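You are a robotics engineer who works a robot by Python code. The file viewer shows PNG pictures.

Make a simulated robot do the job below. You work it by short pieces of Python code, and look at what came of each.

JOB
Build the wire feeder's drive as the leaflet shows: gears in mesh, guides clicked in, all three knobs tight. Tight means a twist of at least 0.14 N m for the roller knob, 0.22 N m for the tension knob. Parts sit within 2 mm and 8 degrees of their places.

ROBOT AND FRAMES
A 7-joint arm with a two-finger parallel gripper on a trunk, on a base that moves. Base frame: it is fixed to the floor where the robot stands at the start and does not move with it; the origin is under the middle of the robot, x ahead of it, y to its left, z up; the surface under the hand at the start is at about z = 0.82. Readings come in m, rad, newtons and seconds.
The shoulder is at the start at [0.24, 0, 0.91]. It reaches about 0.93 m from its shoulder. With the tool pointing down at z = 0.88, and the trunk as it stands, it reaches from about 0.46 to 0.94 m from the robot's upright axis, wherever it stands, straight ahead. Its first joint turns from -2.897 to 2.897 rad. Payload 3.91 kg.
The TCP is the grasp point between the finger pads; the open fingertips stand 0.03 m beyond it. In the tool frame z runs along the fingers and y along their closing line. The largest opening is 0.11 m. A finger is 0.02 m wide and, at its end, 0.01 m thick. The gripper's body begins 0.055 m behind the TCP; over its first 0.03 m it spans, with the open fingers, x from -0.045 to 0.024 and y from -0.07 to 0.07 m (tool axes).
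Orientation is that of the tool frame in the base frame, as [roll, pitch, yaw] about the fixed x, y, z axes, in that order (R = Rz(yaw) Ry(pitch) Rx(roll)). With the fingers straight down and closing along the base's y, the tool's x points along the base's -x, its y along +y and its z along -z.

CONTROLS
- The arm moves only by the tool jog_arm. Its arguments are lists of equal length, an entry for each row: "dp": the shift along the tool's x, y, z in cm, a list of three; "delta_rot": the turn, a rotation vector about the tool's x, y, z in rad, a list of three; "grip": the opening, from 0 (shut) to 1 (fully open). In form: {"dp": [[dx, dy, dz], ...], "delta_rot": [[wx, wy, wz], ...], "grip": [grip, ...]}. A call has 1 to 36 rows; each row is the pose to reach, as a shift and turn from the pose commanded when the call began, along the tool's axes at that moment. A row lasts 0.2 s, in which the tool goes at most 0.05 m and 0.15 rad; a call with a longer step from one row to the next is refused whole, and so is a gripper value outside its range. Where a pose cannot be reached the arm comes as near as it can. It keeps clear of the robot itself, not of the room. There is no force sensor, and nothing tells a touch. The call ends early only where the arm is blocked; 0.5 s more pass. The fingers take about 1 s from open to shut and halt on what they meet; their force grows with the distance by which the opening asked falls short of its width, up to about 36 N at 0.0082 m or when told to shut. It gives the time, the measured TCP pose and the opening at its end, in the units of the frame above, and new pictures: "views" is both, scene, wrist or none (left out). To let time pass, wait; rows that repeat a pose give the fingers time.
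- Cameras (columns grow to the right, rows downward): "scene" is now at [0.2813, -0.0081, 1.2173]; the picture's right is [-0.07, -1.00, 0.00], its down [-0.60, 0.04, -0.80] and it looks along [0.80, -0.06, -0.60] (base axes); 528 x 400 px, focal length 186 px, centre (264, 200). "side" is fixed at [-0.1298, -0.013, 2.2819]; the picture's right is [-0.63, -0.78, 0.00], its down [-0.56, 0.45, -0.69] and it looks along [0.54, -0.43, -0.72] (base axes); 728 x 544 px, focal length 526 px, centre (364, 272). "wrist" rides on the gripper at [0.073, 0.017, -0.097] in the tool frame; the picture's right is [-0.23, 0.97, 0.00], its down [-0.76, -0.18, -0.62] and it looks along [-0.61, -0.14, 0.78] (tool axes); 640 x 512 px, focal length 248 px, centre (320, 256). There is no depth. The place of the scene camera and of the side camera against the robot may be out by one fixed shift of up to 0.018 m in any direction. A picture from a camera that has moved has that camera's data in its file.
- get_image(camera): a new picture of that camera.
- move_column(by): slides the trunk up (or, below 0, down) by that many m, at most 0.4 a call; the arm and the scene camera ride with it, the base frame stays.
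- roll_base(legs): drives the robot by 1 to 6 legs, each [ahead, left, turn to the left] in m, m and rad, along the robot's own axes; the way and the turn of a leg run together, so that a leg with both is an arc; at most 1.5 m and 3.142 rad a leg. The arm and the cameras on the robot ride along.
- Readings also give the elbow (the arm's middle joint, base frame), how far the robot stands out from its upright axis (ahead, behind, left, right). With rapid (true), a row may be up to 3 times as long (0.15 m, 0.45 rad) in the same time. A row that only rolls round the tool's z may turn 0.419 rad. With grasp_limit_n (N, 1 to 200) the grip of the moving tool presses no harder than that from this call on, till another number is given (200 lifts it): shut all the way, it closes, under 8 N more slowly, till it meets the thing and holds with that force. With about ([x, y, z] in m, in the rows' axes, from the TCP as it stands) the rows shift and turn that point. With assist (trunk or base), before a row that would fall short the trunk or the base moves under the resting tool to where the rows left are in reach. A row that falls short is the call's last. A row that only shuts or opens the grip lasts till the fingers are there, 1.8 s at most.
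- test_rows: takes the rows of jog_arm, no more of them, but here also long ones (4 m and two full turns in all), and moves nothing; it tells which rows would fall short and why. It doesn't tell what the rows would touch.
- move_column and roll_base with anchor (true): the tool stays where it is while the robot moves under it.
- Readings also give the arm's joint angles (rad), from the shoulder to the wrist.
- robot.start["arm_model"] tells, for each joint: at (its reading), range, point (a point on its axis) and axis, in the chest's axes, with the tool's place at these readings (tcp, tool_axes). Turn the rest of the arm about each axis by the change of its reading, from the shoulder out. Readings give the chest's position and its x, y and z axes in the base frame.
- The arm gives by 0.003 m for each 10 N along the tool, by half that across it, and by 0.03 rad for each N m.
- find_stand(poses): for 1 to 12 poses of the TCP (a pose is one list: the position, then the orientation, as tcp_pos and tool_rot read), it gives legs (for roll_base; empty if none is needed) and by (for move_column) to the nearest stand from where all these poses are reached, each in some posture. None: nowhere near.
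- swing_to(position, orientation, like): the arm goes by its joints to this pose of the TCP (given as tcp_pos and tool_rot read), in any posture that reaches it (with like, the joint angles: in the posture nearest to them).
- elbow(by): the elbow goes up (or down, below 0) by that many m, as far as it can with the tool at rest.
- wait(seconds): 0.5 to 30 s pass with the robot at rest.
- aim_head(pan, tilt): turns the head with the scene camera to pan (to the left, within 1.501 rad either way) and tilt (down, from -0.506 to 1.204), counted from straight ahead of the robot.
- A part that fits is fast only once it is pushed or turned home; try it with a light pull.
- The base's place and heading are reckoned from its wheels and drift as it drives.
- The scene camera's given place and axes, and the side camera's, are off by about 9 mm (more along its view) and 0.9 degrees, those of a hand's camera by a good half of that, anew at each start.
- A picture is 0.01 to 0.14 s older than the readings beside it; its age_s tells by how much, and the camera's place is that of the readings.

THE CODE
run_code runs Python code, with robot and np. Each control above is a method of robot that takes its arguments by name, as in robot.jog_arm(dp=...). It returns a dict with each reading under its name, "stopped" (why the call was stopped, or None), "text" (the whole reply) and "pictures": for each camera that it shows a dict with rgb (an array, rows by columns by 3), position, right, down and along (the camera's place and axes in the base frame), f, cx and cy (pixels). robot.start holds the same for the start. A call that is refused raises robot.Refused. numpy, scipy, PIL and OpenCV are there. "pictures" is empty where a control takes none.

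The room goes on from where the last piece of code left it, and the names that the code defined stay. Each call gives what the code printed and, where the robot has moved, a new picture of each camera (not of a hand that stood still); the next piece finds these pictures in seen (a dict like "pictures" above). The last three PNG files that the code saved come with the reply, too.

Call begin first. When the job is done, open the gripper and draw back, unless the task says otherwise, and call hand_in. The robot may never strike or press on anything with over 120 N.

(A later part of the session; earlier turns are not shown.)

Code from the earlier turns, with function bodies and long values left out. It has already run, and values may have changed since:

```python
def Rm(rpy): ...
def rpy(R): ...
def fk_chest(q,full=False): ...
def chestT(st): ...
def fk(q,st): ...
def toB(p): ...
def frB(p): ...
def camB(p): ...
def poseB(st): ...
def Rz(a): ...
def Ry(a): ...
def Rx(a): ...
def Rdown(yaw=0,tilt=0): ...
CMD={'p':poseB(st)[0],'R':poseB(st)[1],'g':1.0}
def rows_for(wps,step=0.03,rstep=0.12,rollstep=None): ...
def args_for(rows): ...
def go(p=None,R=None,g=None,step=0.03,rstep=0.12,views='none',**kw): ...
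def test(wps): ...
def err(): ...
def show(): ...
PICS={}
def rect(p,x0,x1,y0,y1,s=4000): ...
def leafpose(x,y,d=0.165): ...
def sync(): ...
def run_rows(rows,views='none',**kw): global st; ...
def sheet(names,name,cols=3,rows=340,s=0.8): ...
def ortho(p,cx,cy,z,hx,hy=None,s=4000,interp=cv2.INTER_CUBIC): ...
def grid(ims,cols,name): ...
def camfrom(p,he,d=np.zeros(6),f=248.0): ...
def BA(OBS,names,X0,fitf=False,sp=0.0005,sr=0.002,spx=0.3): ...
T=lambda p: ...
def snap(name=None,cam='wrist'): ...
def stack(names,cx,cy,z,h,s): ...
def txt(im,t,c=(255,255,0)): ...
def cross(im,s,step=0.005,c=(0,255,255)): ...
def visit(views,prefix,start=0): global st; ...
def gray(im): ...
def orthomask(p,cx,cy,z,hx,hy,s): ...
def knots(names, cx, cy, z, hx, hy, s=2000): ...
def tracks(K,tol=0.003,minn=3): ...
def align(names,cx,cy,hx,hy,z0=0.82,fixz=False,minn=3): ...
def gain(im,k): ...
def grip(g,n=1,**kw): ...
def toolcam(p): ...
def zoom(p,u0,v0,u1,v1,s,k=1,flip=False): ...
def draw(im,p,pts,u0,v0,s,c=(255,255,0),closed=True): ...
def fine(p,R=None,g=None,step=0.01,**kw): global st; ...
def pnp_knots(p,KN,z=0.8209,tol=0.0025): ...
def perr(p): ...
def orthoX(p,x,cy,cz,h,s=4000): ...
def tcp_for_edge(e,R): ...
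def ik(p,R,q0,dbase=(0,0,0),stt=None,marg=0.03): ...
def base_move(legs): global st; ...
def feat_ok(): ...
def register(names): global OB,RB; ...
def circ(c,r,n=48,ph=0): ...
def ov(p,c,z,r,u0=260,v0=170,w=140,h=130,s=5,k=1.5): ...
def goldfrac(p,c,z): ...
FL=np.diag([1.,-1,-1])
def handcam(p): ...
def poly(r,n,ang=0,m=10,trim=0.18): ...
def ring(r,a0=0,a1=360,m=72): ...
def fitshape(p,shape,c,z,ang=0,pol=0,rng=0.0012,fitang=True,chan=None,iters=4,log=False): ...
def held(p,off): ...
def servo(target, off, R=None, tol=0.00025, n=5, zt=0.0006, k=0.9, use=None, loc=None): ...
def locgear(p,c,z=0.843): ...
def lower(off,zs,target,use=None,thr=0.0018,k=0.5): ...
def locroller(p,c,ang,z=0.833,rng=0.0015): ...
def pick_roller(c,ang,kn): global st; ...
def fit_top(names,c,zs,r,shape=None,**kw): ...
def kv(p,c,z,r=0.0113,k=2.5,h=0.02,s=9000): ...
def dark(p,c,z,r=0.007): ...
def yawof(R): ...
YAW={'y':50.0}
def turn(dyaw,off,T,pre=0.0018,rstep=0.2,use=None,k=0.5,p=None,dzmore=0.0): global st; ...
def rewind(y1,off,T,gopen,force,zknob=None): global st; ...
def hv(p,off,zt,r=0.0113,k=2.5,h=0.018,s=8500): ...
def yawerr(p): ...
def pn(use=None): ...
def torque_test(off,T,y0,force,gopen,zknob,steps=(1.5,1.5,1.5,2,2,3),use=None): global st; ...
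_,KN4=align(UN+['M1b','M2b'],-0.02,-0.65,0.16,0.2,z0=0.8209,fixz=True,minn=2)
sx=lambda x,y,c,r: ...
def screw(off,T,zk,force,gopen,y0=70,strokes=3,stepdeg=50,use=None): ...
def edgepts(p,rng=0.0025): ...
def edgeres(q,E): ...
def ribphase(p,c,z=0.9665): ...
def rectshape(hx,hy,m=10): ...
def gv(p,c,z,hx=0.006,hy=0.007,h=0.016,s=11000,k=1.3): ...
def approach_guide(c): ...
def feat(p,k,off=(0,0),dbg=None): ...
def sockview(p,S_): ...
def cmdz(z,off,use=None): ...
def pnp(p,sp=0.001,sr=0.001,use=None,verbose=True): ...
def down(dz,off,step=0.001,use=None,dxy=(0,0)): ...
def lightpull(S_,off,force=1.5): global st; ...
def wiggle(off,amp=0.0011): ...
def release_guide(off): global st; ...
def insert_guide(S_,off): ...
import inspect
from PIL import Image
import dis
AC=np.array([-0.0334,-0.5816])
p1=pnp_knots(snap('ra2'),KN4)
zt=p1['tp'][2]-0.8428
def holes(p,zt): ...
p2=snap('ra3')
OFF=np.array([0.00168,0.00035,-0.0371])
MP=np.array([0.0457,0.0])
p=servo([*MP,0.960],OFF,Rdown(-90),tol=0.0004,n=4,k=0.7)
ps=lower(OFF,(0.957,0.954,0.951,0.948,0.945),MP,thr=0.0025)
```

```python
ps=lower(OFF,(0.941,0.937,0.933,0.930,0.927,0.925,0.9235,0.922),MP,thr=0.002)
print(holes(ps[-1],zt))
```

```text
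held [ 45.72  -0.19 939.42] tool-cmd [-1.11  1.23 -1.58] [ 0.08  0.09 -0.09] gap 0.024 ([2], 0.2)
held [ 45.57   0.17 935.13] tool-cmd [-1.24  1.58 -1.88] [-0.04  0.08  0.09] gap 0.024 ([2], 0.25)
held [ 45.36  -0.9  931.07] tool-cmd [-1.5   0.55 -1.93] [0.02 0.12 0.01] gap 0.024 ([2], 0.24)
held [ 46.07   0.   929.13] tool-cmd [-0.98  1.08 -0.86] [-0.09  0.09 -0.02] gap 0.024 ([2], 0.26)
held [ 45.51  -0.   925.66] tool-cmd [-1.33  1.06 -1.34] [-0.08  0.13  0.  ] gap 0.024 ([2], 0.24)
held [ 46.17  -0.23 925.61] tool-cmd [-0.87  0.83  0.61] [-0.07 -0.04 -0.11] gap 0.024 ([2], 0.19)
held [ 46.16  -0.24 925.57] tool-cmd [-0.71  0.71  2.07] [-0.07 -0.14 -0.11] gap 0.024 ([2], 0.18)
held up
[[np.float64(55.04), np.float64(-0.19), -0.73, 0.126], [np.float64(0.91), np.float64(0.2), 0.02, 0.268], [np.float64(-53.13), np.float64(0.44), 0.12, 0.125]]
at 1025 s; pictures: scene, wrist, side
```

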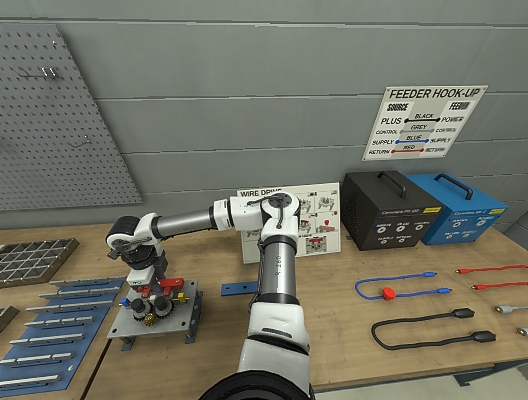

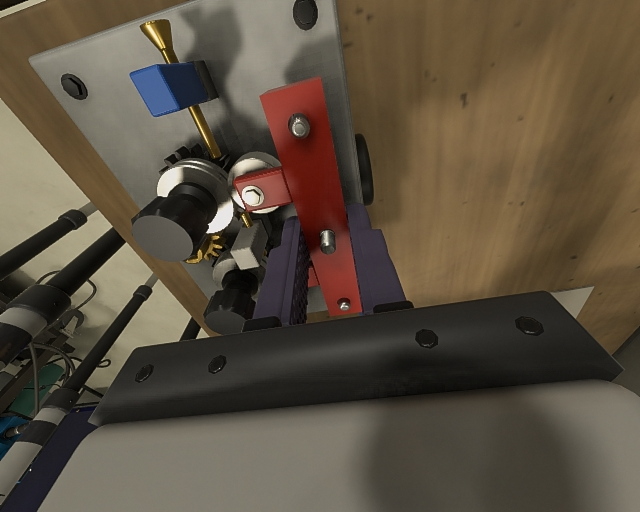

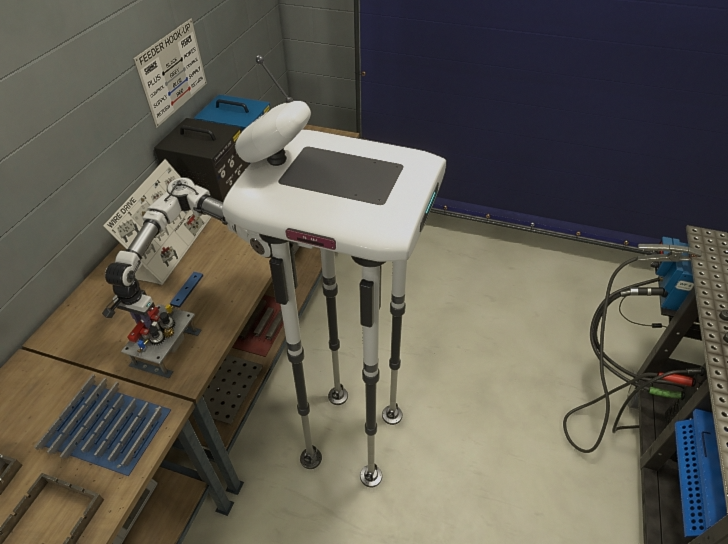

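```python
fine(CMD['p']+np.array([0,0,0.0015]),step=0.001)
grip(0.29,n=2)
robot.wait(seconds=0.5)
go(CMD['p']+np.array([0,0,0.03]),step=0.005)
go(CMD['p']+np.array([0,0,0.04]),step=0.012)
USE=[0,1,2,3]
ps=visit([(-90,0,[0.03,0.0,1.04]),(-180,0,[0.0457,0.0,1.03]),(-180,0,[0.10,0.0,1.0])],'rc')
QO={n:pnp(PICS[n]) for n in ['rc0','rc1','rc2']}
Image.fromarray(np.array(ortho(QO['rc1'],0.01,0,0.9475,0.075,0.115,s=4000)).astype(np.uint8)).save('o0.png')
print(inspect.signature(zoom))
```

```text
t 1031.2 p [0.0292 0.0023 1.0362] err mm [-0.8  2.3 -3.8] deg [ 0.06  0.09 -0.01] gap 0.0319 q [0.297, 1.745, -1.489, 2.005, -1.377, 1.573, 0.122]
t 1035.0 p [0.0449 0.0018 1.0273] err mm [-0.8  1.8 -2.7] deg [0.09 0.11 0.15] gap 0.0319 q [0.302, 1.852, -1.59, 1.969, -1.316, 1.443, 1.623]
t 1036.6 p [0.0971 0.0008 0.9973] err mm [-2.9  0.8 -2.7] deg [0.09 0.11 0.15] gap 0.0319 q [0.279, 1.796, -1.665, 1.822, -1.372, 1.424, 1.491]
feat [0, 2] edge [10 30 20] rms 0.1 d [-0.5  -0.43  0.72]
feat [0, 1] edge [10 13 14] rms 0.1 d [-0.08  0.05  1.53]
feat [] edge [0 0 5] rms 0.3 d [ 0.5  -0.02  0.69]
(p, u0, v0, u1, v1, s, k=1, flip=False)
at 1037 s; pictures: scene, wrist, side, o0.png
```

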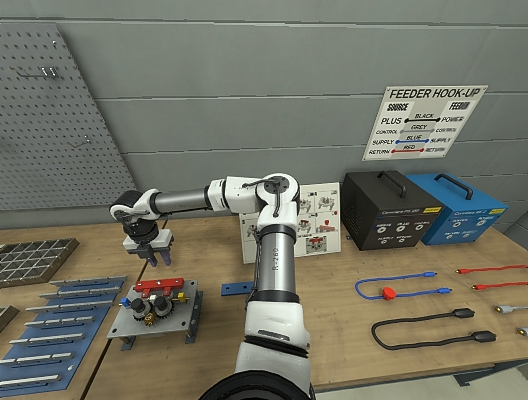

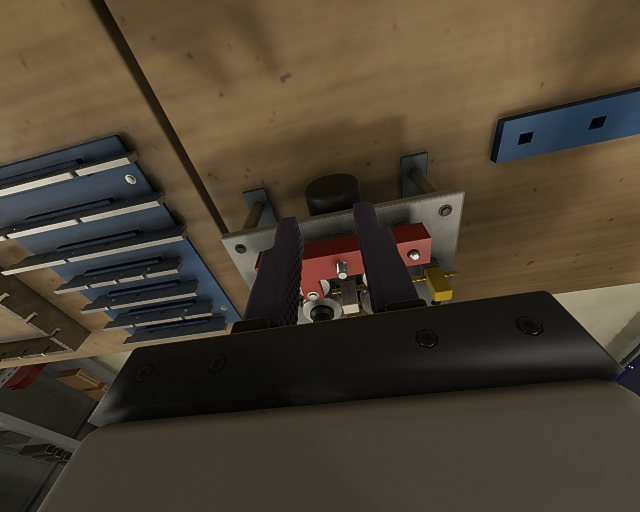

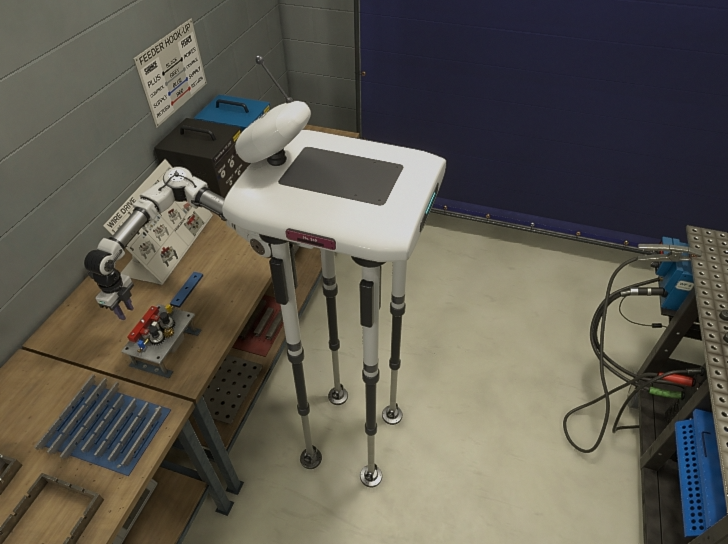

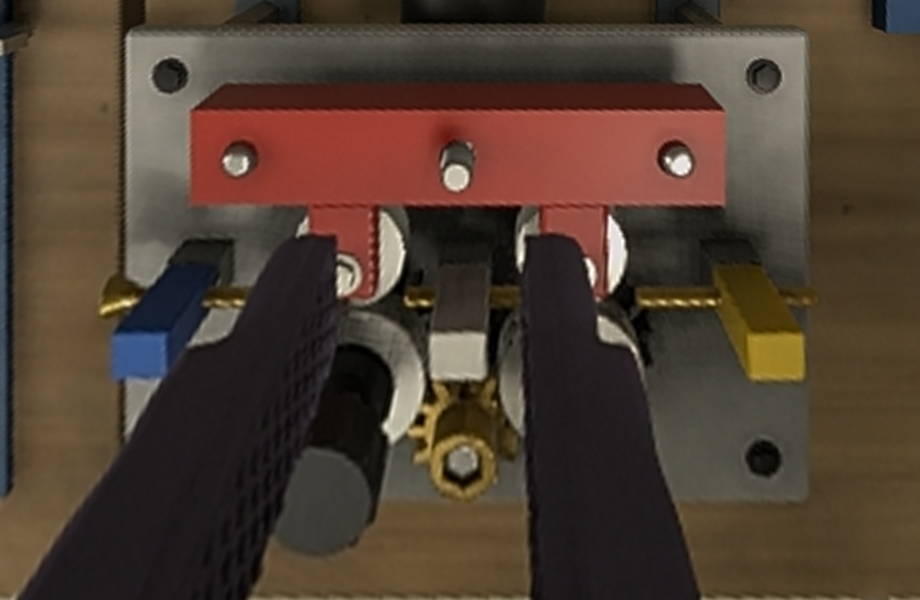

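```python
go([0.09,0.0,1.05],Rdown(-180),0.6)
go([0.04,-0.25,1.045]); go([0.0,-0.5,1.02])
ps=visit([(-180,0,[-0.06,-0.745,0.93]),(-180,0,[0.01,-0.745,0.915]),(-90,0,[-0.0064,-0.72,0.915]),(-270,0,[-0.0064,-0.775,0.915])],'TK')
ims=[]
QT={}
for n in ['TK0','TK1','TK2','TK3']:
    QT[n]=pnp_knots(PICS[n],KN4) or PICS[n]
    ims.append(np.array(ortho(QT[n],-0.0064,-0.7486,0.855,0.05,0.05,s=6000)))
Image.fromarray(np.vstack([np.hstack(ims[:2]),np.hstack(ims[2:])]).astype(np.uint8)).save('o0.png')
```

```text
t 1044.9 p [-0.0615 -0.7447  0.9297] err mm [-1.5  0.3 -0.3] deg [0.15 0.17 0.26] gap 0.066 q [1.908, 1.569, -1.653, 1.705, -1.581, 1.492, -0.229]
t 1046.4 p [ 0.0093 -0.7438  0.9152] err mm [-0.7  1.2  0.2] deg [0.15 0.17 0.26] gap 0.066 q [1.723, 1.548, -1.667, 1.555, -1.59, 1.477, -0.19]
t 1050.1 p [-0.0049 -0.7183  0.9106] err mm [ 1.5  1.7 -4.4] deg [-0.29 -0.09 -0.13] gap 0.066 q [1.78, 1.571, -1.686, 1.684, -1.588, 1.452, -1.686]
t 1057.3 p [-0.0071 -0.7737  0.9124] err mm [-0.7  1.3 -2.6] deg [-0.06  0.26  0.13] gap 0.066 q [1.733, 1.592, -1.686, 1.487, -1.543, 1.461, 1.295]
knots 9 d [0.11 0.1  0.39]
knots 18 d [ 1.33 -0.87  0.37]
knots 15 d [ 0.34 -0.36  0.15]
knots 19 d [ 0.17 -0.9   0.61]
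at 1057 s; pictures: scene, wrist, side, o0.png
```

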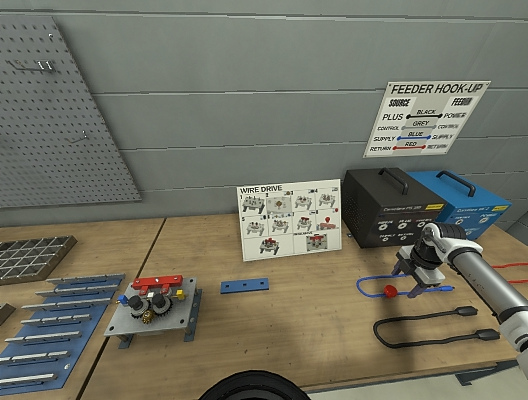

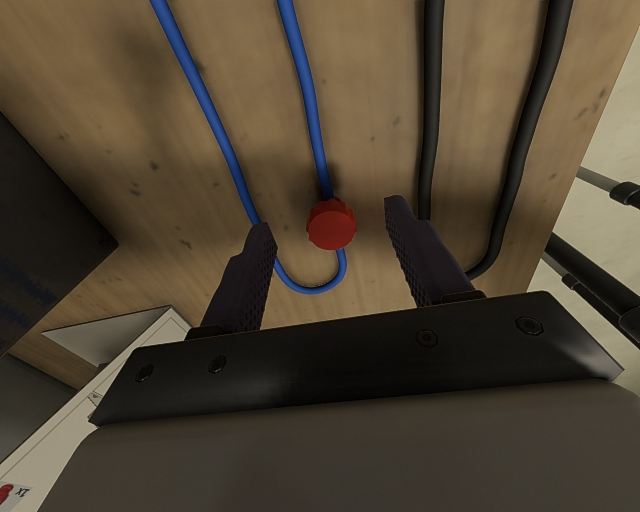

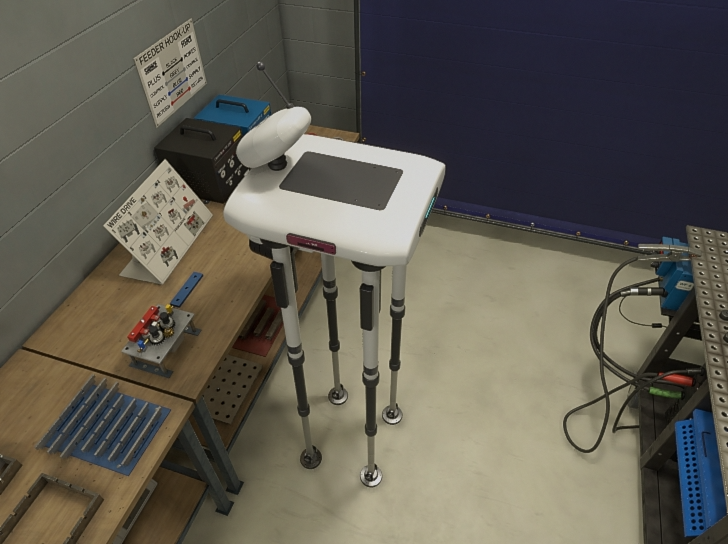

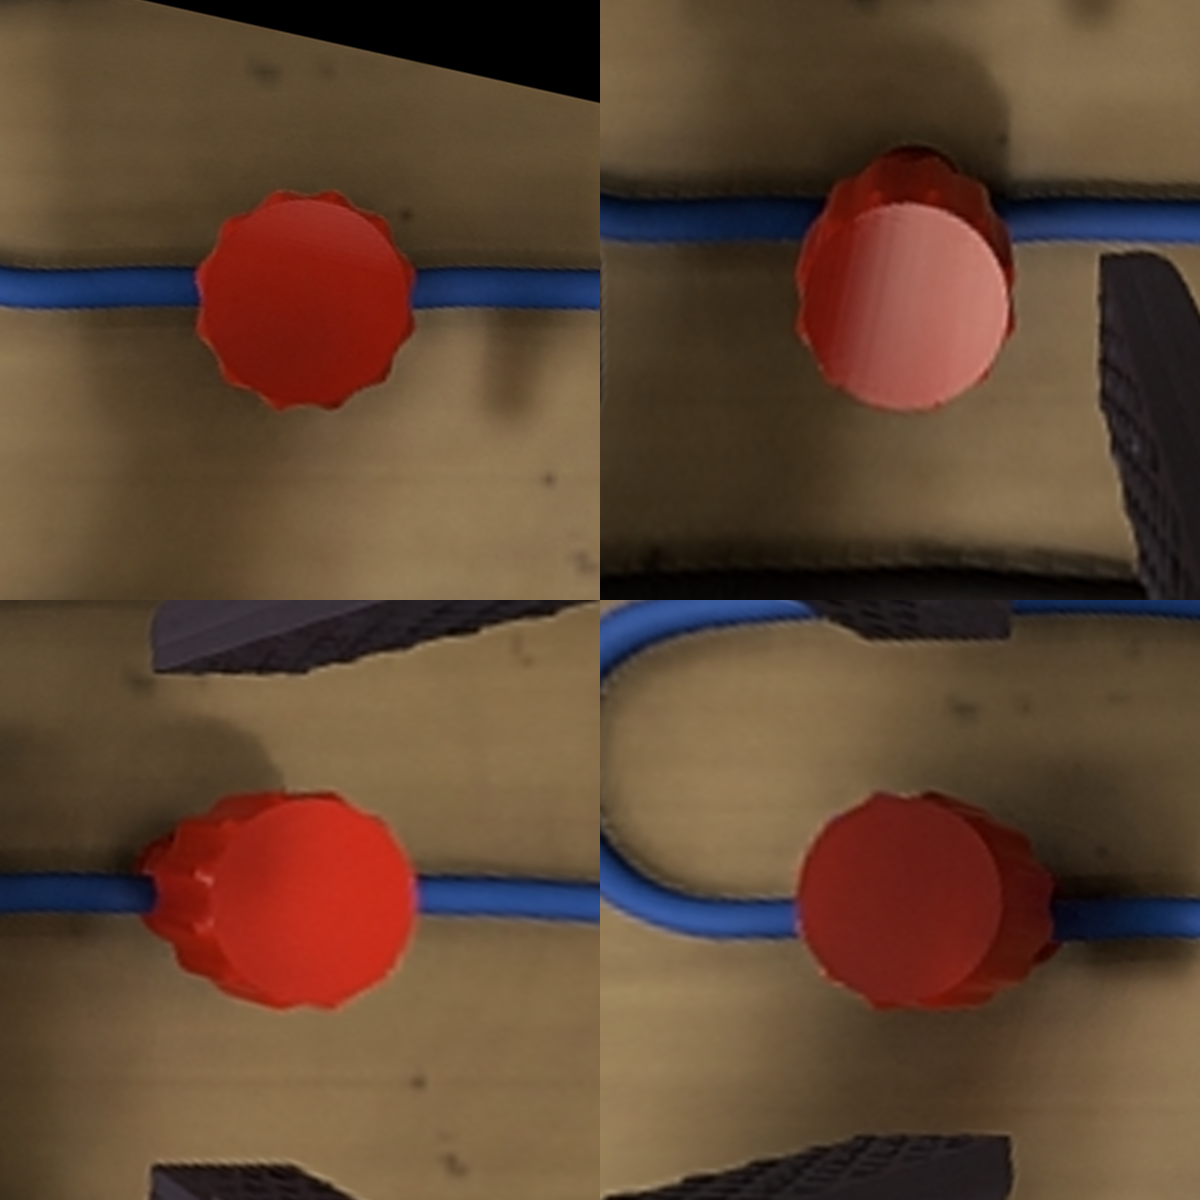

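```python
c0=(-0.0066,-0.7492)
for z in [0.853,0.854,0.855,0.856]:
    out=[fitshape(QT[n],ring(0.0171),c0,z,pol=0,fitang=False,log=True,rng=0.0008) for n in QT]
    print(z,[np.round(o['c']*1000,2).tolist()+[round(float(o['grow']),2),o['res']] for o in out])
ims=[np.array(kv(QT[n],c0,0.855,r=0.0171,k=1.3,h=0.024,s=10000)) for n in QT]
Image.fromarray(np.vstack([np.hstack(ims[:2]),np.hstack(ims[2:])]).astype(np.uint8)).save('o0.png')
a=PICS['ra3']['rgb'][70:190,520:640]; b=PICS['ra2']['rgb'][70:190,520:640]; c=PICS['RA1']['rgb'][90:210,520:640]
Image.fromarray(np.hstack([a,b,c])).resize((1440,480),Image.BICUBIC).save('o1.png')
```

```text
0.853 [[-7.16, -749.32, 0.34, 0.198], [-8.57, -749.51, 0.24, 0.069], [-6.87, -750.18, 1.48, 0.246], [-6.13, -747.22, 0.16, 0.084]]
0.854 [[-7.03, -749.37, 0.24, 0.215], [-7.99, -749.55, 0.12, 0.069], [-6.86, -751.29, 0.21, 0.197], [-6.22, -747.86, 0.05, 0.071]]
0.855 [[-7.08, -749.3, 0.32, 0.244], [-7.4, -749.59, 0.01, 0.07], [-6.69, -750.75, 0.06, 0.192], [-6.3, -748.5, -0.06, 0.068]]
0.856 [[-6.95, -749.37, 0.2, 0.219], [-6.82, -749.64, -0.1, 0.069], [-6.61, -750.03, -0.05, 0.195], [-6.39, -749.15, -0.17, 0.068]]
at 1057 s; pictures: o0.png, o1.png
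```

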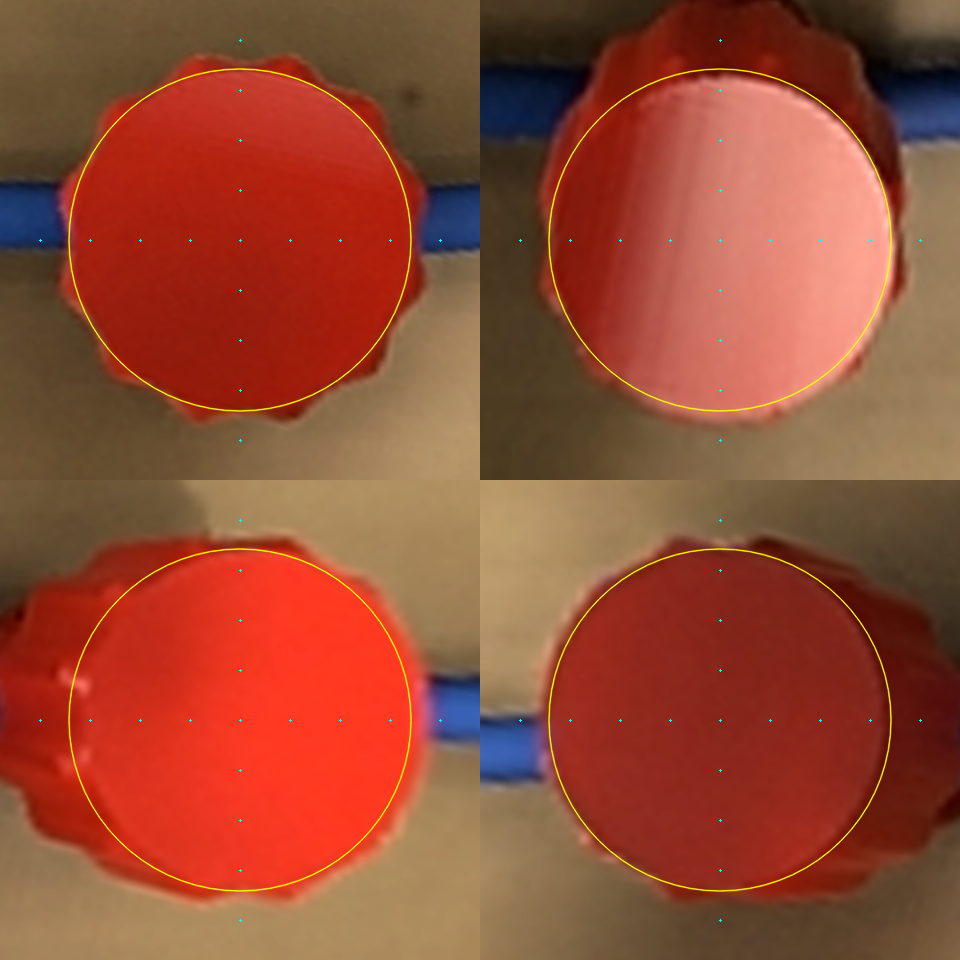

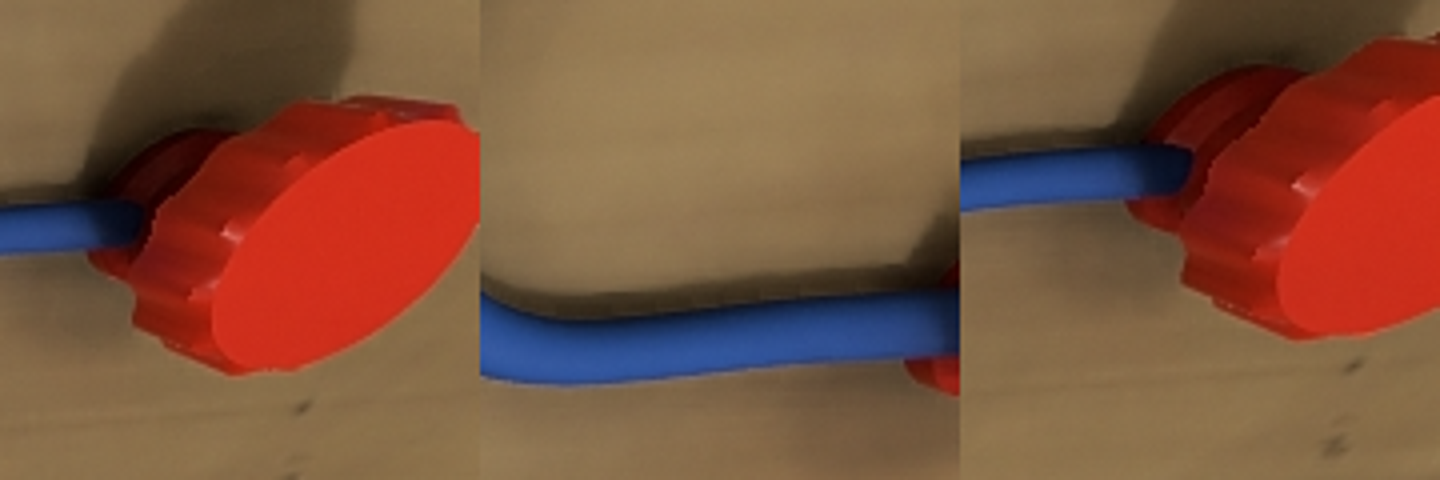

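```python
TC=np.array([-0.0066,-0.7496])
go([TC[0],TC[1],0.93],Rdown(-180),0.46)
go([TC[0],TC[1],0.93],Rdown(-90.5),0.46)
fine([TC[0],TC[1],0.897],step=0.008)
p=pnp_knots(snap('tk'),KN4); perr(p)
Image.fromarray(np.array(kv(p,TC,0.8565,r=0.0169,k=1.3,h=0.035,s=8000)).astype(np.uint8)).save('o0.png')
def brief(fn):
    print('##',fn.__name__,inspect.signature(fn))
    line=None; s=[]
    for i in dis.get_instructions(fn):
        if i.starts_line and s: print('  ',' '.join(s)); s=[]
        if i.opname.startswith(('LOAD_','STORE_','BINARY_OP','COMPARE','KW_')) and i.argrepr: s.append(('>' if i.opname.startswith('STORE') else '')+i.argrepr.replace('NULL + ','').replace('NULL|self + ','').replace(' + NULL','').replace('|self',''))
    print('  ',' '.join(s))
for fn in [turn,rewind,torque_test,pn,yawerr,down]: brief(fn)
```

```text
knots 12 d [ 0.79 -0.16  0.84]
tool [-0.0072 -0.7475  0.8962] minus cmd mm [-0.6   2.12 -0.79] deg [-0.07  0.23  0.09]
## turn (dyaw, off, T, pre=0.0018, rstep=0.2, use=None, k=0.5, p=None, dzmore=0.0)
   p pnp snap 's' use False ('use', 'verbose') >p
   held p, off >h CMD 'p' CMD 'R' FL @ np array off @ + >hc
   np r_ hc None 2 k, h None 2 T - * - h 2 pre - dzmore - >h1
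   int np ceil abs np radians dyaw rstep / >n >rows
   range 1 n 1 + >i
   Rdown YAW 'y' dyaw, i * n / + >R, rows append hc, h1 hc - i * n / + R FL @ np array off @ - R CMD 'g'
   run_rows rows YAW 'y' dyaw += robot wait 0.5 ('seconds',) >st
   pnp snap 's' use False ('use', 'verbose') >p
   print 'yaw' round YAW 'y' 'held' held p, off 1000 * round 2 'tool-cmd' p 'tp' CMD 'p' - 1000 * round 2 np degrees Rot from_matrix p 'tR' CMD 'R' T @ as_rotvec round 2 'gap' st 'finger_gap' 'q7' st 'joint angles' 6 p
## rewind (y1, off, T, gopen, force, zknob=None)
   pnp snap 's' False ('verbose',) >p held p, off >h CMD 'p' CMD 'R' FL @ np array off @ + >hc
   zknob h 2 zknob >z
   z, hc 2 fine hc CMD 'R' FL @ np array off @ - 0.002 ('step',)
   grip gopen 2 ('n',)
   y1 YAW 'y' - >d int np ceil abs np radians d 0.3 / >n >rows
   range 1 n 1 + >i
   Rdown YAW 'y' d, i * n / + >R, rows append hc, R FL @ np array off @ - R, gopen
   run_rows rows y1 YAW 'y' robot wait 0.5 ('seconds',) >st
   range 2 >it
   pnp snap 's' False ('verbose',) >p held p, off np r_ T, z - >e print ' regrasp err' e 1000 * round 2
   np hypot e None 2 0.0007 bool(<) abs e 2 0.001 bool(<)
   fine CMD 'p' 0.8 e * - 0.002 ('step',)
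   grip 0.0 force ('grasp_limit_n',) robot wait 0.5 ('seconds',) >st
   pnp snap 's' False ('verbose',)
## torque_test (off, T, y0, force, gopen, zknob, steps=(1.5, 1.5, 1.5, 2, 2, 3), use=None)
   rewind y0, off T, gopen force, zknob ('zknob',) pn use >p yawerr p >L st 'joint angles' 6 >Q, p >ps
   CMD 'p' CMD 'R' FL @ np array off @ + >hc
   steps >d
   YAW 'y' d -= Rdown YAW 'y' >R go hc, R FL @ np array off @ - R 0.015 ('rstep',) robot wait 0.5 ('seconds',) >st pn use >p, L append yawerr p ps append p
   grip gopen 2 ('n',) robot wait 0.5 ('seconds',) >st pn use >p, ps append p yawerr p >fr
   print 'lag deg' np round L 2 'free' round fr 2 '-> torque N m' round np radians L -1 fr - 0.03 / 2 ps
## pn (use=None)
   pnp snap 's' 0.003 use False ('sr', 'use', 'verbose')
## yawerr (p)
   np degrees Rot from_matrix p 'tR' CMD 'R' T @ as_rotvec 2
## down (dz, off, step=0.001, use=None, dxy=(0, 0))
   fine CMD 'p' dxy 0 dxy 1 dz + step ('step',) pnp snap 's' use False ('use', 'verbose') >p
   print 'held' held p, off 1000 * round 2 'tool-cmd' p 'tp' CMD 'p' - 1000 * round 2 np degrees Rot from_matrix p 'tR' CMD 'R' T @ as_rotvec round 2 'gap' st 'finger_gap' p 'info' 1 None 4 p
at 1066 s; pictures: scene, wrist, side, o0.png
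```

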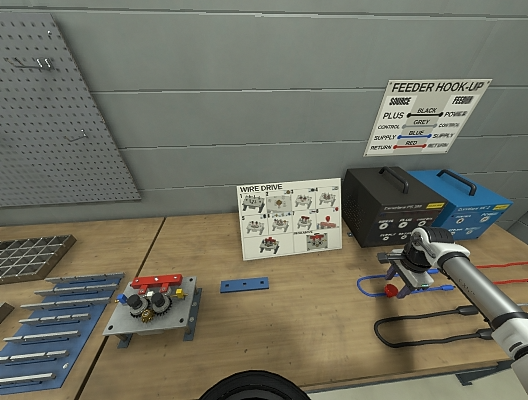

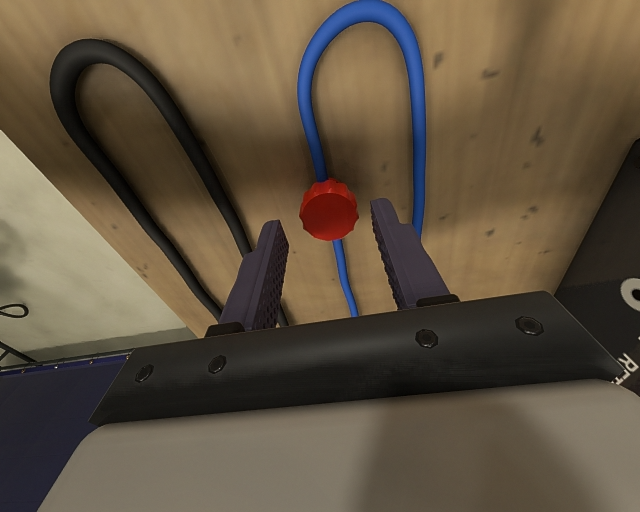

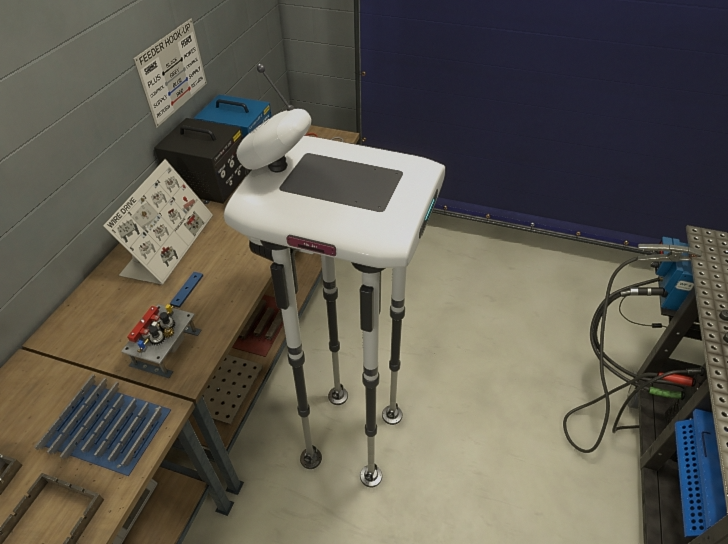

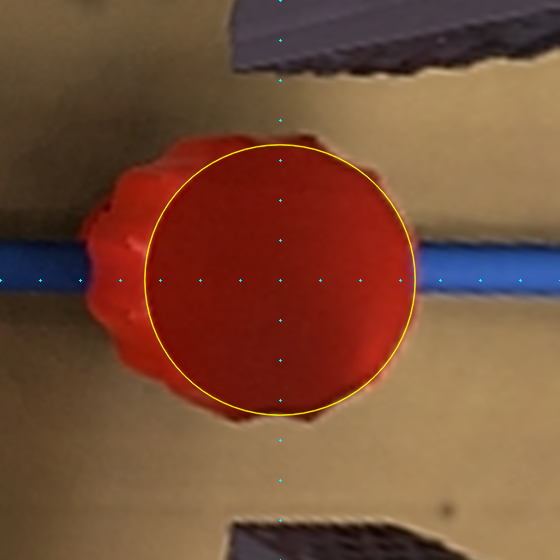

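```python
CMD['p']=p['tp'].copy()
fine([TC[0]+0.0004,TC[1],0.872],step=0.004)
p=pnp_knots(snap('tk1'),KN4); perr(p)
e=p['tp']-np.array([TC[0]+0.0004,TC[1],0.872])
if np.hypot(*e[:2])>0.0008:
    fine(CMD['p']-0.8*e,step=0.002); p=pnp_knots(snap('tk1'),KN4); perr(p)
grip(0.0,grasp_limit_n=30)
robot.wait(seconds=0.5)
p1=pnp_knots(snap('tk2'),KN4); perr(p1)
ztk=p1['tp'][2]-0.8565
print('ztk',ztk,'inhand',FL@p1['tR'].T@(np.array([*TC,0.8565])-p1['tp']))
fine(CMD['p']+np.array([0,0,0.008]),step=0.002)
p2=pnp_knots(snap('tk3'),KN4); perr(p2)
fine(CMD['p']+np.array([0,0,0.014]),step=0.003)
p3=pnp_knots(snap('tk4'),KN4); perr(p3)
Image.fromarray(np.hstack([np.array(ortho(q,0.01,-0.70,0.825,0.07,0.07,s=3500)) for q in (p1,p2,p3)]).astype(np.uint8)).save('o0.png')
Image.fromarray(np.hstack([np.array(hv(q,[0,0.0004,0],-ztk,r=0.0169,k=1.3,h=0.024,s=9000)) for q in (p1,p3)]).astype(np.uint8)).save('o1.png')
show()
```

```text
knots 10 d [-0.12 -0.72  0.11]
tool [-0.0064 -0.7499  0.8716] minus cmd mm [-0.19 -0.32 -0.39] deg [-0.1   0.18  0.07]
knots 11 d [-0.12 -0.81  0.08]
tool [-0.0063 -0.7501  0.8716] minus cmd mm [-0.11 -0.46 -0.42] deg [-0.13  0.19  0.09]
ztk 0.015080882807321672 inhand [ 0.0005  0.0002 -0.0151]
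knots 12 d [ 0.07 -0.41  0.05]
tool [-0.0065 -0.7507  0.8799] minus cmd mm [-0.29 -1.13 -0.13] deg [-0.13  0.19  0.09]
knots 11 d [ 0.16 -0.57  0.64]
tool [-0.006  -0.7504  0.8941] minus cmd mm [ 0.19 -0.76  0.06] deg [-0.15  0.27  0.14]
t 1073.1 p [-0.0058 -0.751   0.8934] err mm [ 0.4 -1.4 -0.6] deg [-0.17  0.26  0.26] gap 0.0357 q [1.751, 1.573, -1.7, 1.566, -1.571, 1.445, -1.772]
at 1073 s; pictures: scene, wrist, side, o0.png, o1.png
```

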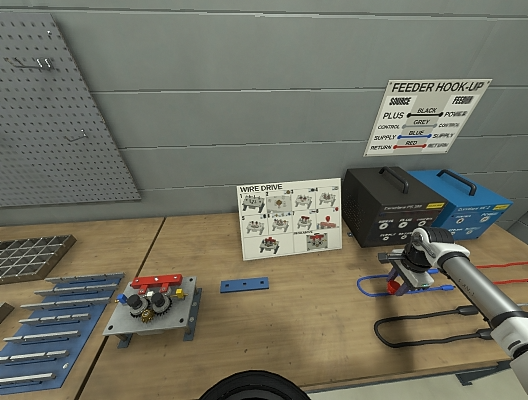

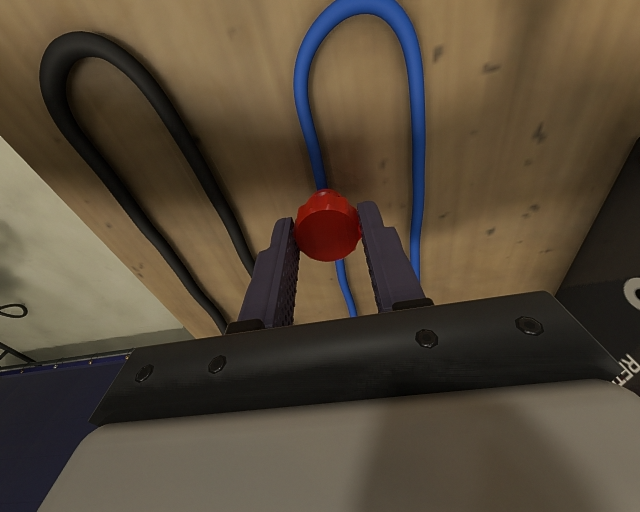

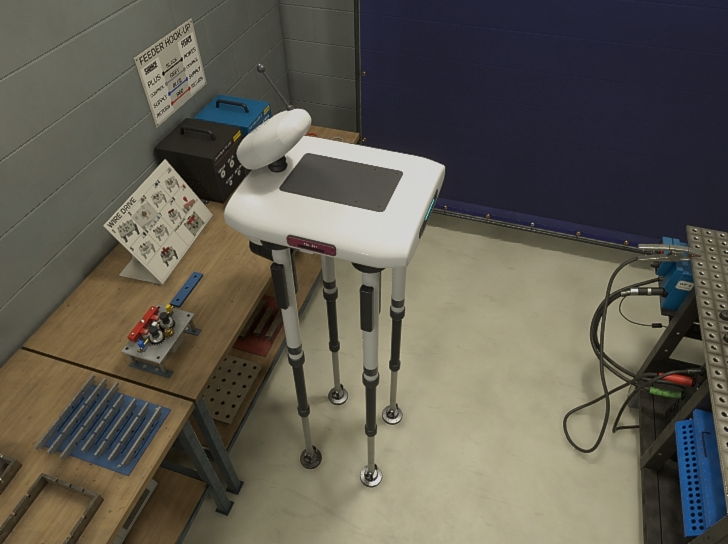

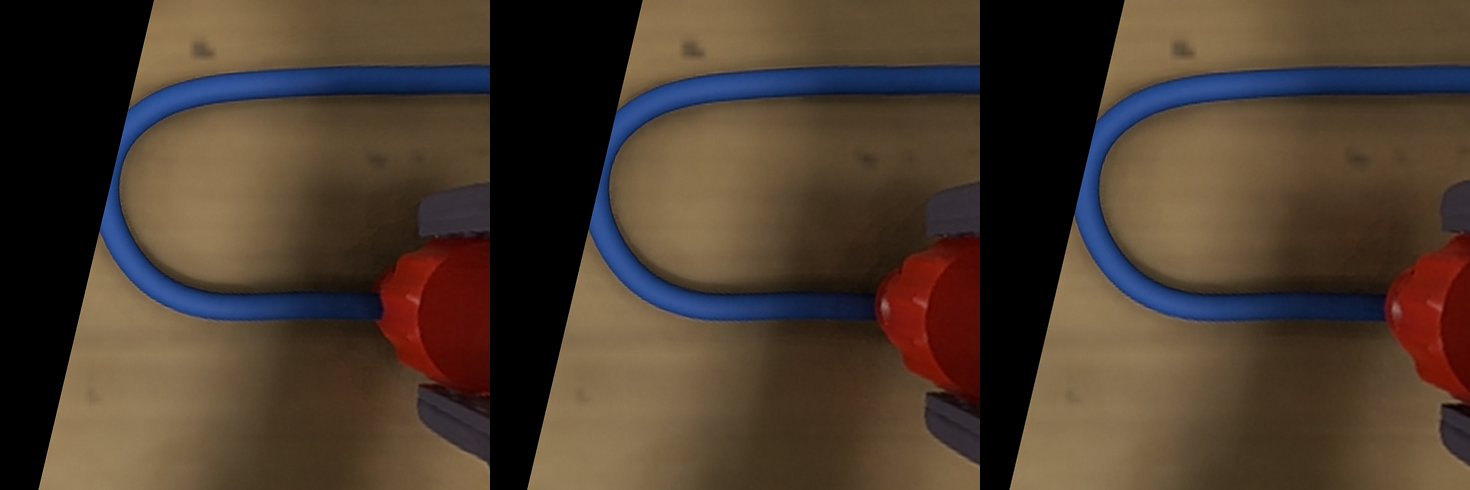

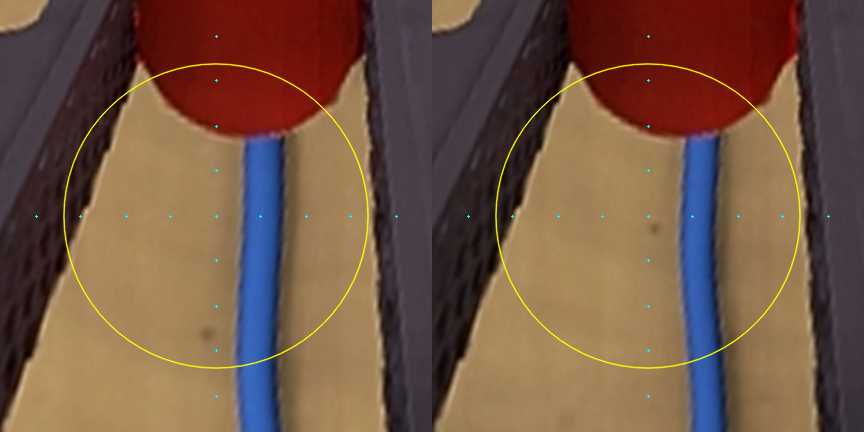

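```python
for q in (p1,p3):
    r=fitshape(handcam(q),ring(0.0169),(0.0005,0.0003),-ztk,pol=0,fitang=False,log=True,rng=0.0008); print(r)
go([TC[0],TC[1],0.98],step=0.02)
go([0.0,-0.5,1.045],step=0.03)
go([0.04,-0.25,1.05],Rdown(-45),step=0.03)
go([0.0457,0.0,1.05],Rdown(0),step=0.03)
go([0.0457,0.0,1.05],Rdown(70),rstep=0.14)
YAW['y']=70
OFF=np.array([0.0005,0.0003,-(ztk+0.0356)])
fine([0.0457,0.0,1.025],step=0.008)
USE=[0,1,2,3]
p=pnp(snap('tk5')); perr(p); print(held(p,OFF))
print(fitshape(handcam(p),ring(0.0169),(0.0005,0.0003),-ztk,pol=0,fitang=False,log=True,rng=0.0008))
Image.fromarray(np.hstack([np.array(hv(q,OFF,ztk,r=0.0169,k=1.3,h=0.024,s=9000)) for q in (p1,p3,p)]).astype(np.uint8)).save('o1.png')
show()
```

```text
{'c': array([0.0006, 0.0003]), 'ang': 0.0, 'grow': np.float64(-0.15), 'res': 0.097}
{'c': array([0.0005, 0.0003]), 'ang': 0.0, 'grow': np.float64(-0.15), 'res': 0.102}
feat [0, 1] edge [ 8 28  3] rms 2.41 d [-0.24  0.79  0.77]
tool [0.0443 0.0001 1.0235] minus cmd mm [-1.42  0.09 -1.54] deg [-0.14  0.23 -0.08]
[ 0.0442 -0.0006  0.9728]
{'c': array([0.0006, 0.0004]), 'ang': 0.0, 'grow': np.float64(-0.03), 'res': 0.069}
t 1084.9 p [ 0.045  -0.0007  1.0228] err mm [-0.7 -0.7 -2.2] deg [-0.16  0.22  0.02] gap 0.0357 q [0.3, 1.717, -1.457, 1.96, -1.389, 1.62, -2.714]
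at 1085 s; pictures: scene, wrist, side, o1.png
```

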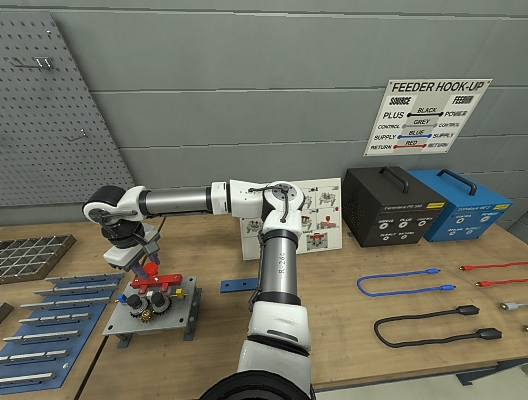

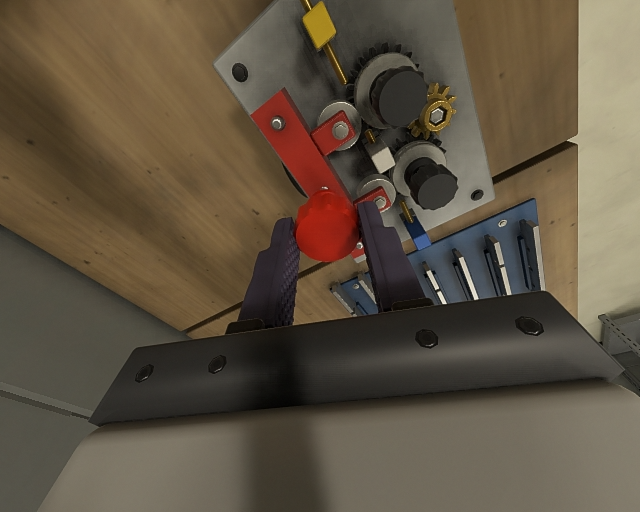

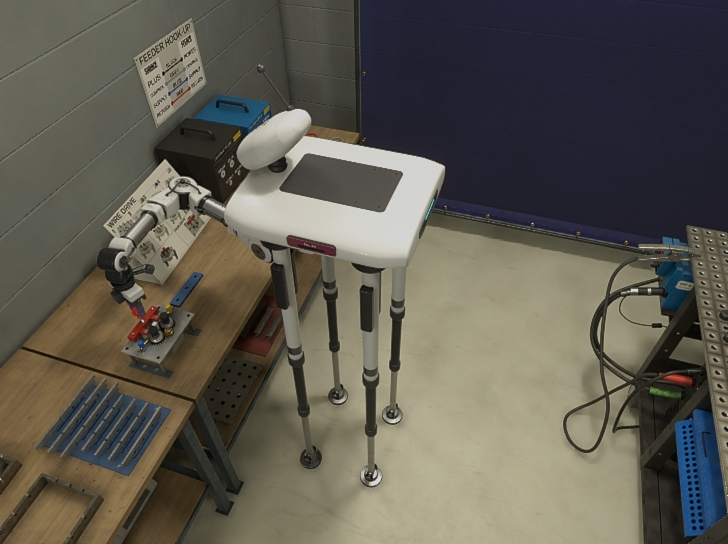

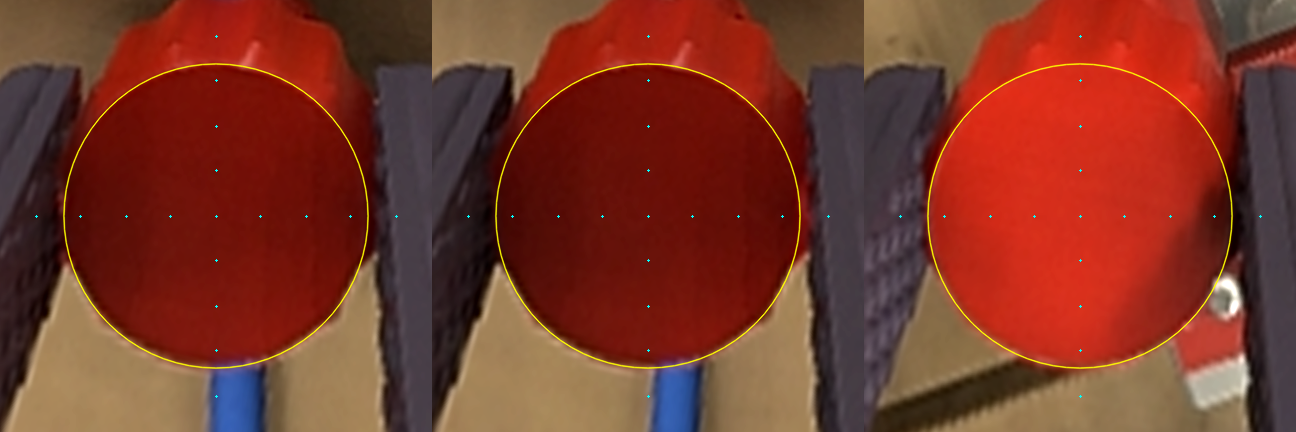

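```python
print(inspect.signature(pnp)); print(p['info'])
pnp0=pnp
raw=PICS['tk5']
for u in [[1],[1,2],[1,2,3],[2],[]]:
    q=pnp0(raw,use=u); print(u,np.round(q['tp']*1000,2), q['info'])
```

```text
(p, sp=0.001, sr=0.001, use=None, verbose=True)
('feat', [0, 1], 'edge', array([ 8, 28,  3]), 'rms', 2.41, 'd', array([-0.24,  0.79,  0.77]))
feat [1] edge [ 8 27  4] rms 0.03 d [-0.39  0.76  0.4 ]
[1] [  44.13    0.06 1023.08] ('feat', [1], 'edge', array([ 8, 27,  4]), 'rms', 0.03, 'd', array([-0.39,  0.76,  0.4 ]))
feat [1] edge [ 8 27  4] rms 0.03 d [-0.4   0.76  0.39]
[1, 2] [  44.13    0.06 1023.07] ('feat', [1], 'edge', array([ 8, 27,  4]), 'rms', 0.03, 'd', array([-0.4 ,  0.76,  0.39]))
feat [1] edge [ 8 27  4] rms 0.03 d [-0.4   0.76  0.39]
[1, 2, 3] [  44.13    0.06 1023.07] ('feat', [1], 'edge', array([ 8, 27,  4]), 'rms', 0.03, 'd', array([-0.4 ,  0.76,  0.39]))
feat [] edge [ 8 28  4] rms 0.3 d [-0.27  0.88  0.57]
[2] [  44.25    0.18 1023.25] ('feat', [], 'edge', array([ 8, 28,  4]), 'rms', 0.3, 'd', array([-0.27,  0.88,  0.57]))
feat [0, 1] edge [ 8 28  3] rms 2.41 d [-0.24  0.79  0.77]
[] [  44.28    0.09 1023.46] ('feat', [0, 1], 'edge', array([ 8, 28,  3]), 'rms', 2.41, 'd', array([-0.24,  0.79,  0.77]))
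at 1085 s; pictures: none, as the robot has not moved
```

```python
def pnp(p,sp=0.001,sr=0.001,use=None,verbose=True):
    u=list(use or USE)
    q=pnp0(p,sp=sp,sr=sr,use=u,verbose=False)
    while q['info'][5]>0.4 and len(q['info'][1])>0:
        f=list(q['info'][1]); best=None
        for k in f:
            uu=[x for x in f if x!=k] or [99]
            try: c=pnp0(p,sp=sp,sr=sr,use=uu,verbose=False)
            except Exception: 
                c=None
                for alt in range(4):
                    if alt not in f:
                        c=pnp0(p,sp=sp,sr=sr,use=[alt],verbose=False); break
            if c is not None and (best is None or c['info'][5]<best['info'][5]): best=c
        if best is None or best['info'][5]>=q['info'][5]: break
        q=best
    if verbose: print(*q['info'])
    return q
q=pnp(raw)
Rk=Rdown(70)
fine(CMD['p']+np.array([0.0012,0.0005,-0.009]),step=0.004)
p=servo([*MP,0.960],OFF,Rk,tol=0.0004,n=4,k=0.7)
ps=lower(OFF,(0.958,0.956,0.9545,0.953,0.9515,0.950,0.9485,0.947),MP,thr=0.0018)
```

```text
feat [1] edge [ 8 27  4] rms 0.03 d [-0.39  0.76  0.4 ]
servo [-1.11 -0.18 -0.85] tilt [0.04 0.25 0.01]
servo [-0.06  0.88 -0.87] tilt [-0.1   0.2  -0.02]
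servo [-0.09 -0.19  0.01] tilt [-0.07  0.26 -0.02]
held [ 44.64   0.12 957.17] tool-cmd [-1.81  0.59 -0.83] [-0.08  0.13  0.01] gap 0.0357 ([1], 0.01)
held [ 45.59  -0.17 955.09] tool-cmd [-1.39  0.16 -0.91] [0.16 0.13 0.04] gap 0.0357 ([1], 0.0)
held [ 45.71  -0.15 953.27] tool-cmd [-1.18  0.28 -1.23] [-0.06  0.28  0.03] gap 0.0357 ([1], 0.0)
held [ 45.61   0.44 951.29] tool-cmd [-1.45  0.85 -1.71] [-0.12  0.08  0.  ] gap 0.0357 ([1], 0.02)
held [ 45.61   0.45 951.28] tool-cmd [-1.53  1.04 -0.22] [-0.07  0.05  0.01] gap 0.0357 ([1], 0.01)
held [ 45.59   0.44 951.28] tool-cmd [-1.63  1.25  1.28] [-0.06  0.   -0.01] gap 0.0357 ([1], 0.02)
held [ 45.62   0.44 951.26] tool-cmd [-1.64  1.45  2.76] [-0.04  0.03  0.  ] gap 0.0357 ([1], 0.02)
held up
at 1098 s; pictures: scene, wrist, side
```

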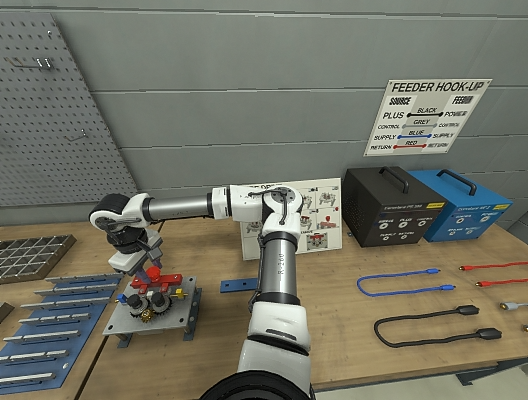

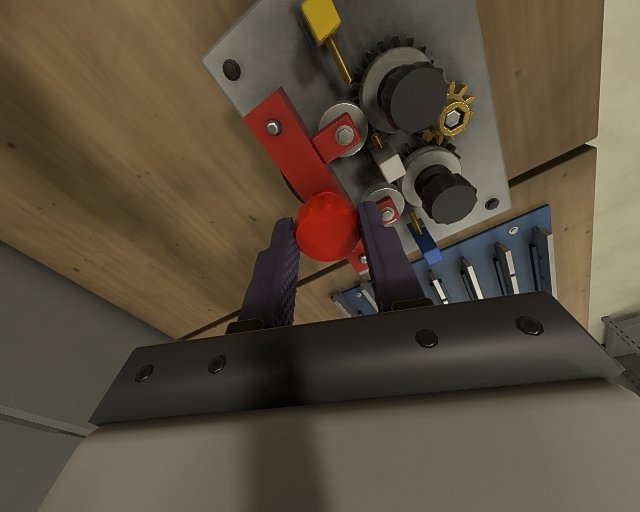

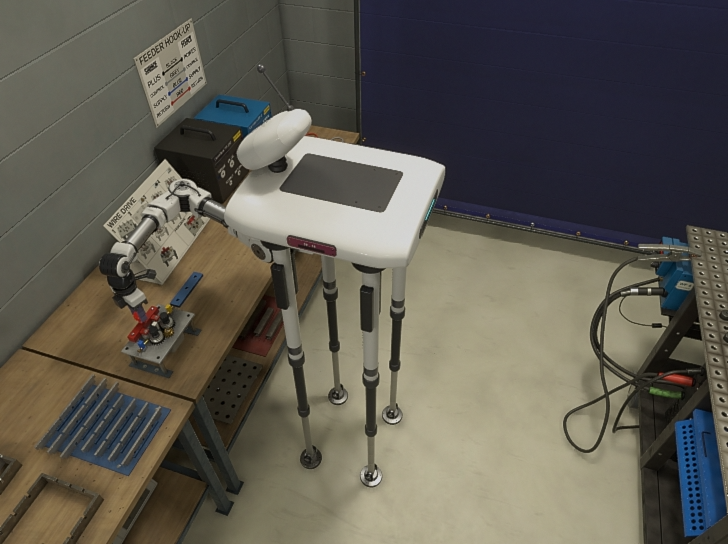

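```python
T=np.array([0.0457,0.0002])
p=down(0.002,OFF,dxy=(0,0.0005))
for i in range(5):
    p=turn(-60,OFF,T,pre=0.0005,p=p)
    print('   ',p['info'][1],p['info'][3],p['info'][5])
```

```text
held [ 45.62   0.47 951.24] tool-cmd [-1.66  0.99  4.74] [-0.06  0.01 -0.01] gap 0.0357 ([1], 0.02)
yaw 10 held [ 45.58   0.09 951.15] tool-cmd [-1.79  0.64  0.41] [ 0.05 -0.05  0.19] gap 0.0357 q7 -1.676
    [1] [20  0 16] 0.08
yaw -50 held [ 45.65  -0.35 950.58] tool-cmd [-1.74  0.16 -0.07] [ 0.04 -0.    0.2 ] gap 0.0357 q7 -0.646
    [0, 3] [ 9 29  5] 0.13
yaw -110 held [ 45.38  -0.39 950.65] tool-cmd [-2.06 -0.17  0.57] [ 0.05 -0.03  0.13] gap 0.0357 q7 0.38
    [0, 2] [13 16 23] 0.13
yaw -170 held [ 45.22   0.03 950.34] tool-cmd [-2.36 -0.03  0.19] [ 0.05 -0.01  0.22] gap 0.0357 q7 1.433
    [0, 1] [10  5 11] 0.16
yaw -230 held [ 45.38   0.44 950.18] tool-cmd [-2.46  0.33  0.34] [ 0.01 -0.04  0.04] gap 0.0357 q7 2.471
    [1, 3] [23 15 12] 0.15
at 1109 s; pictures: scene, wrist, side
```

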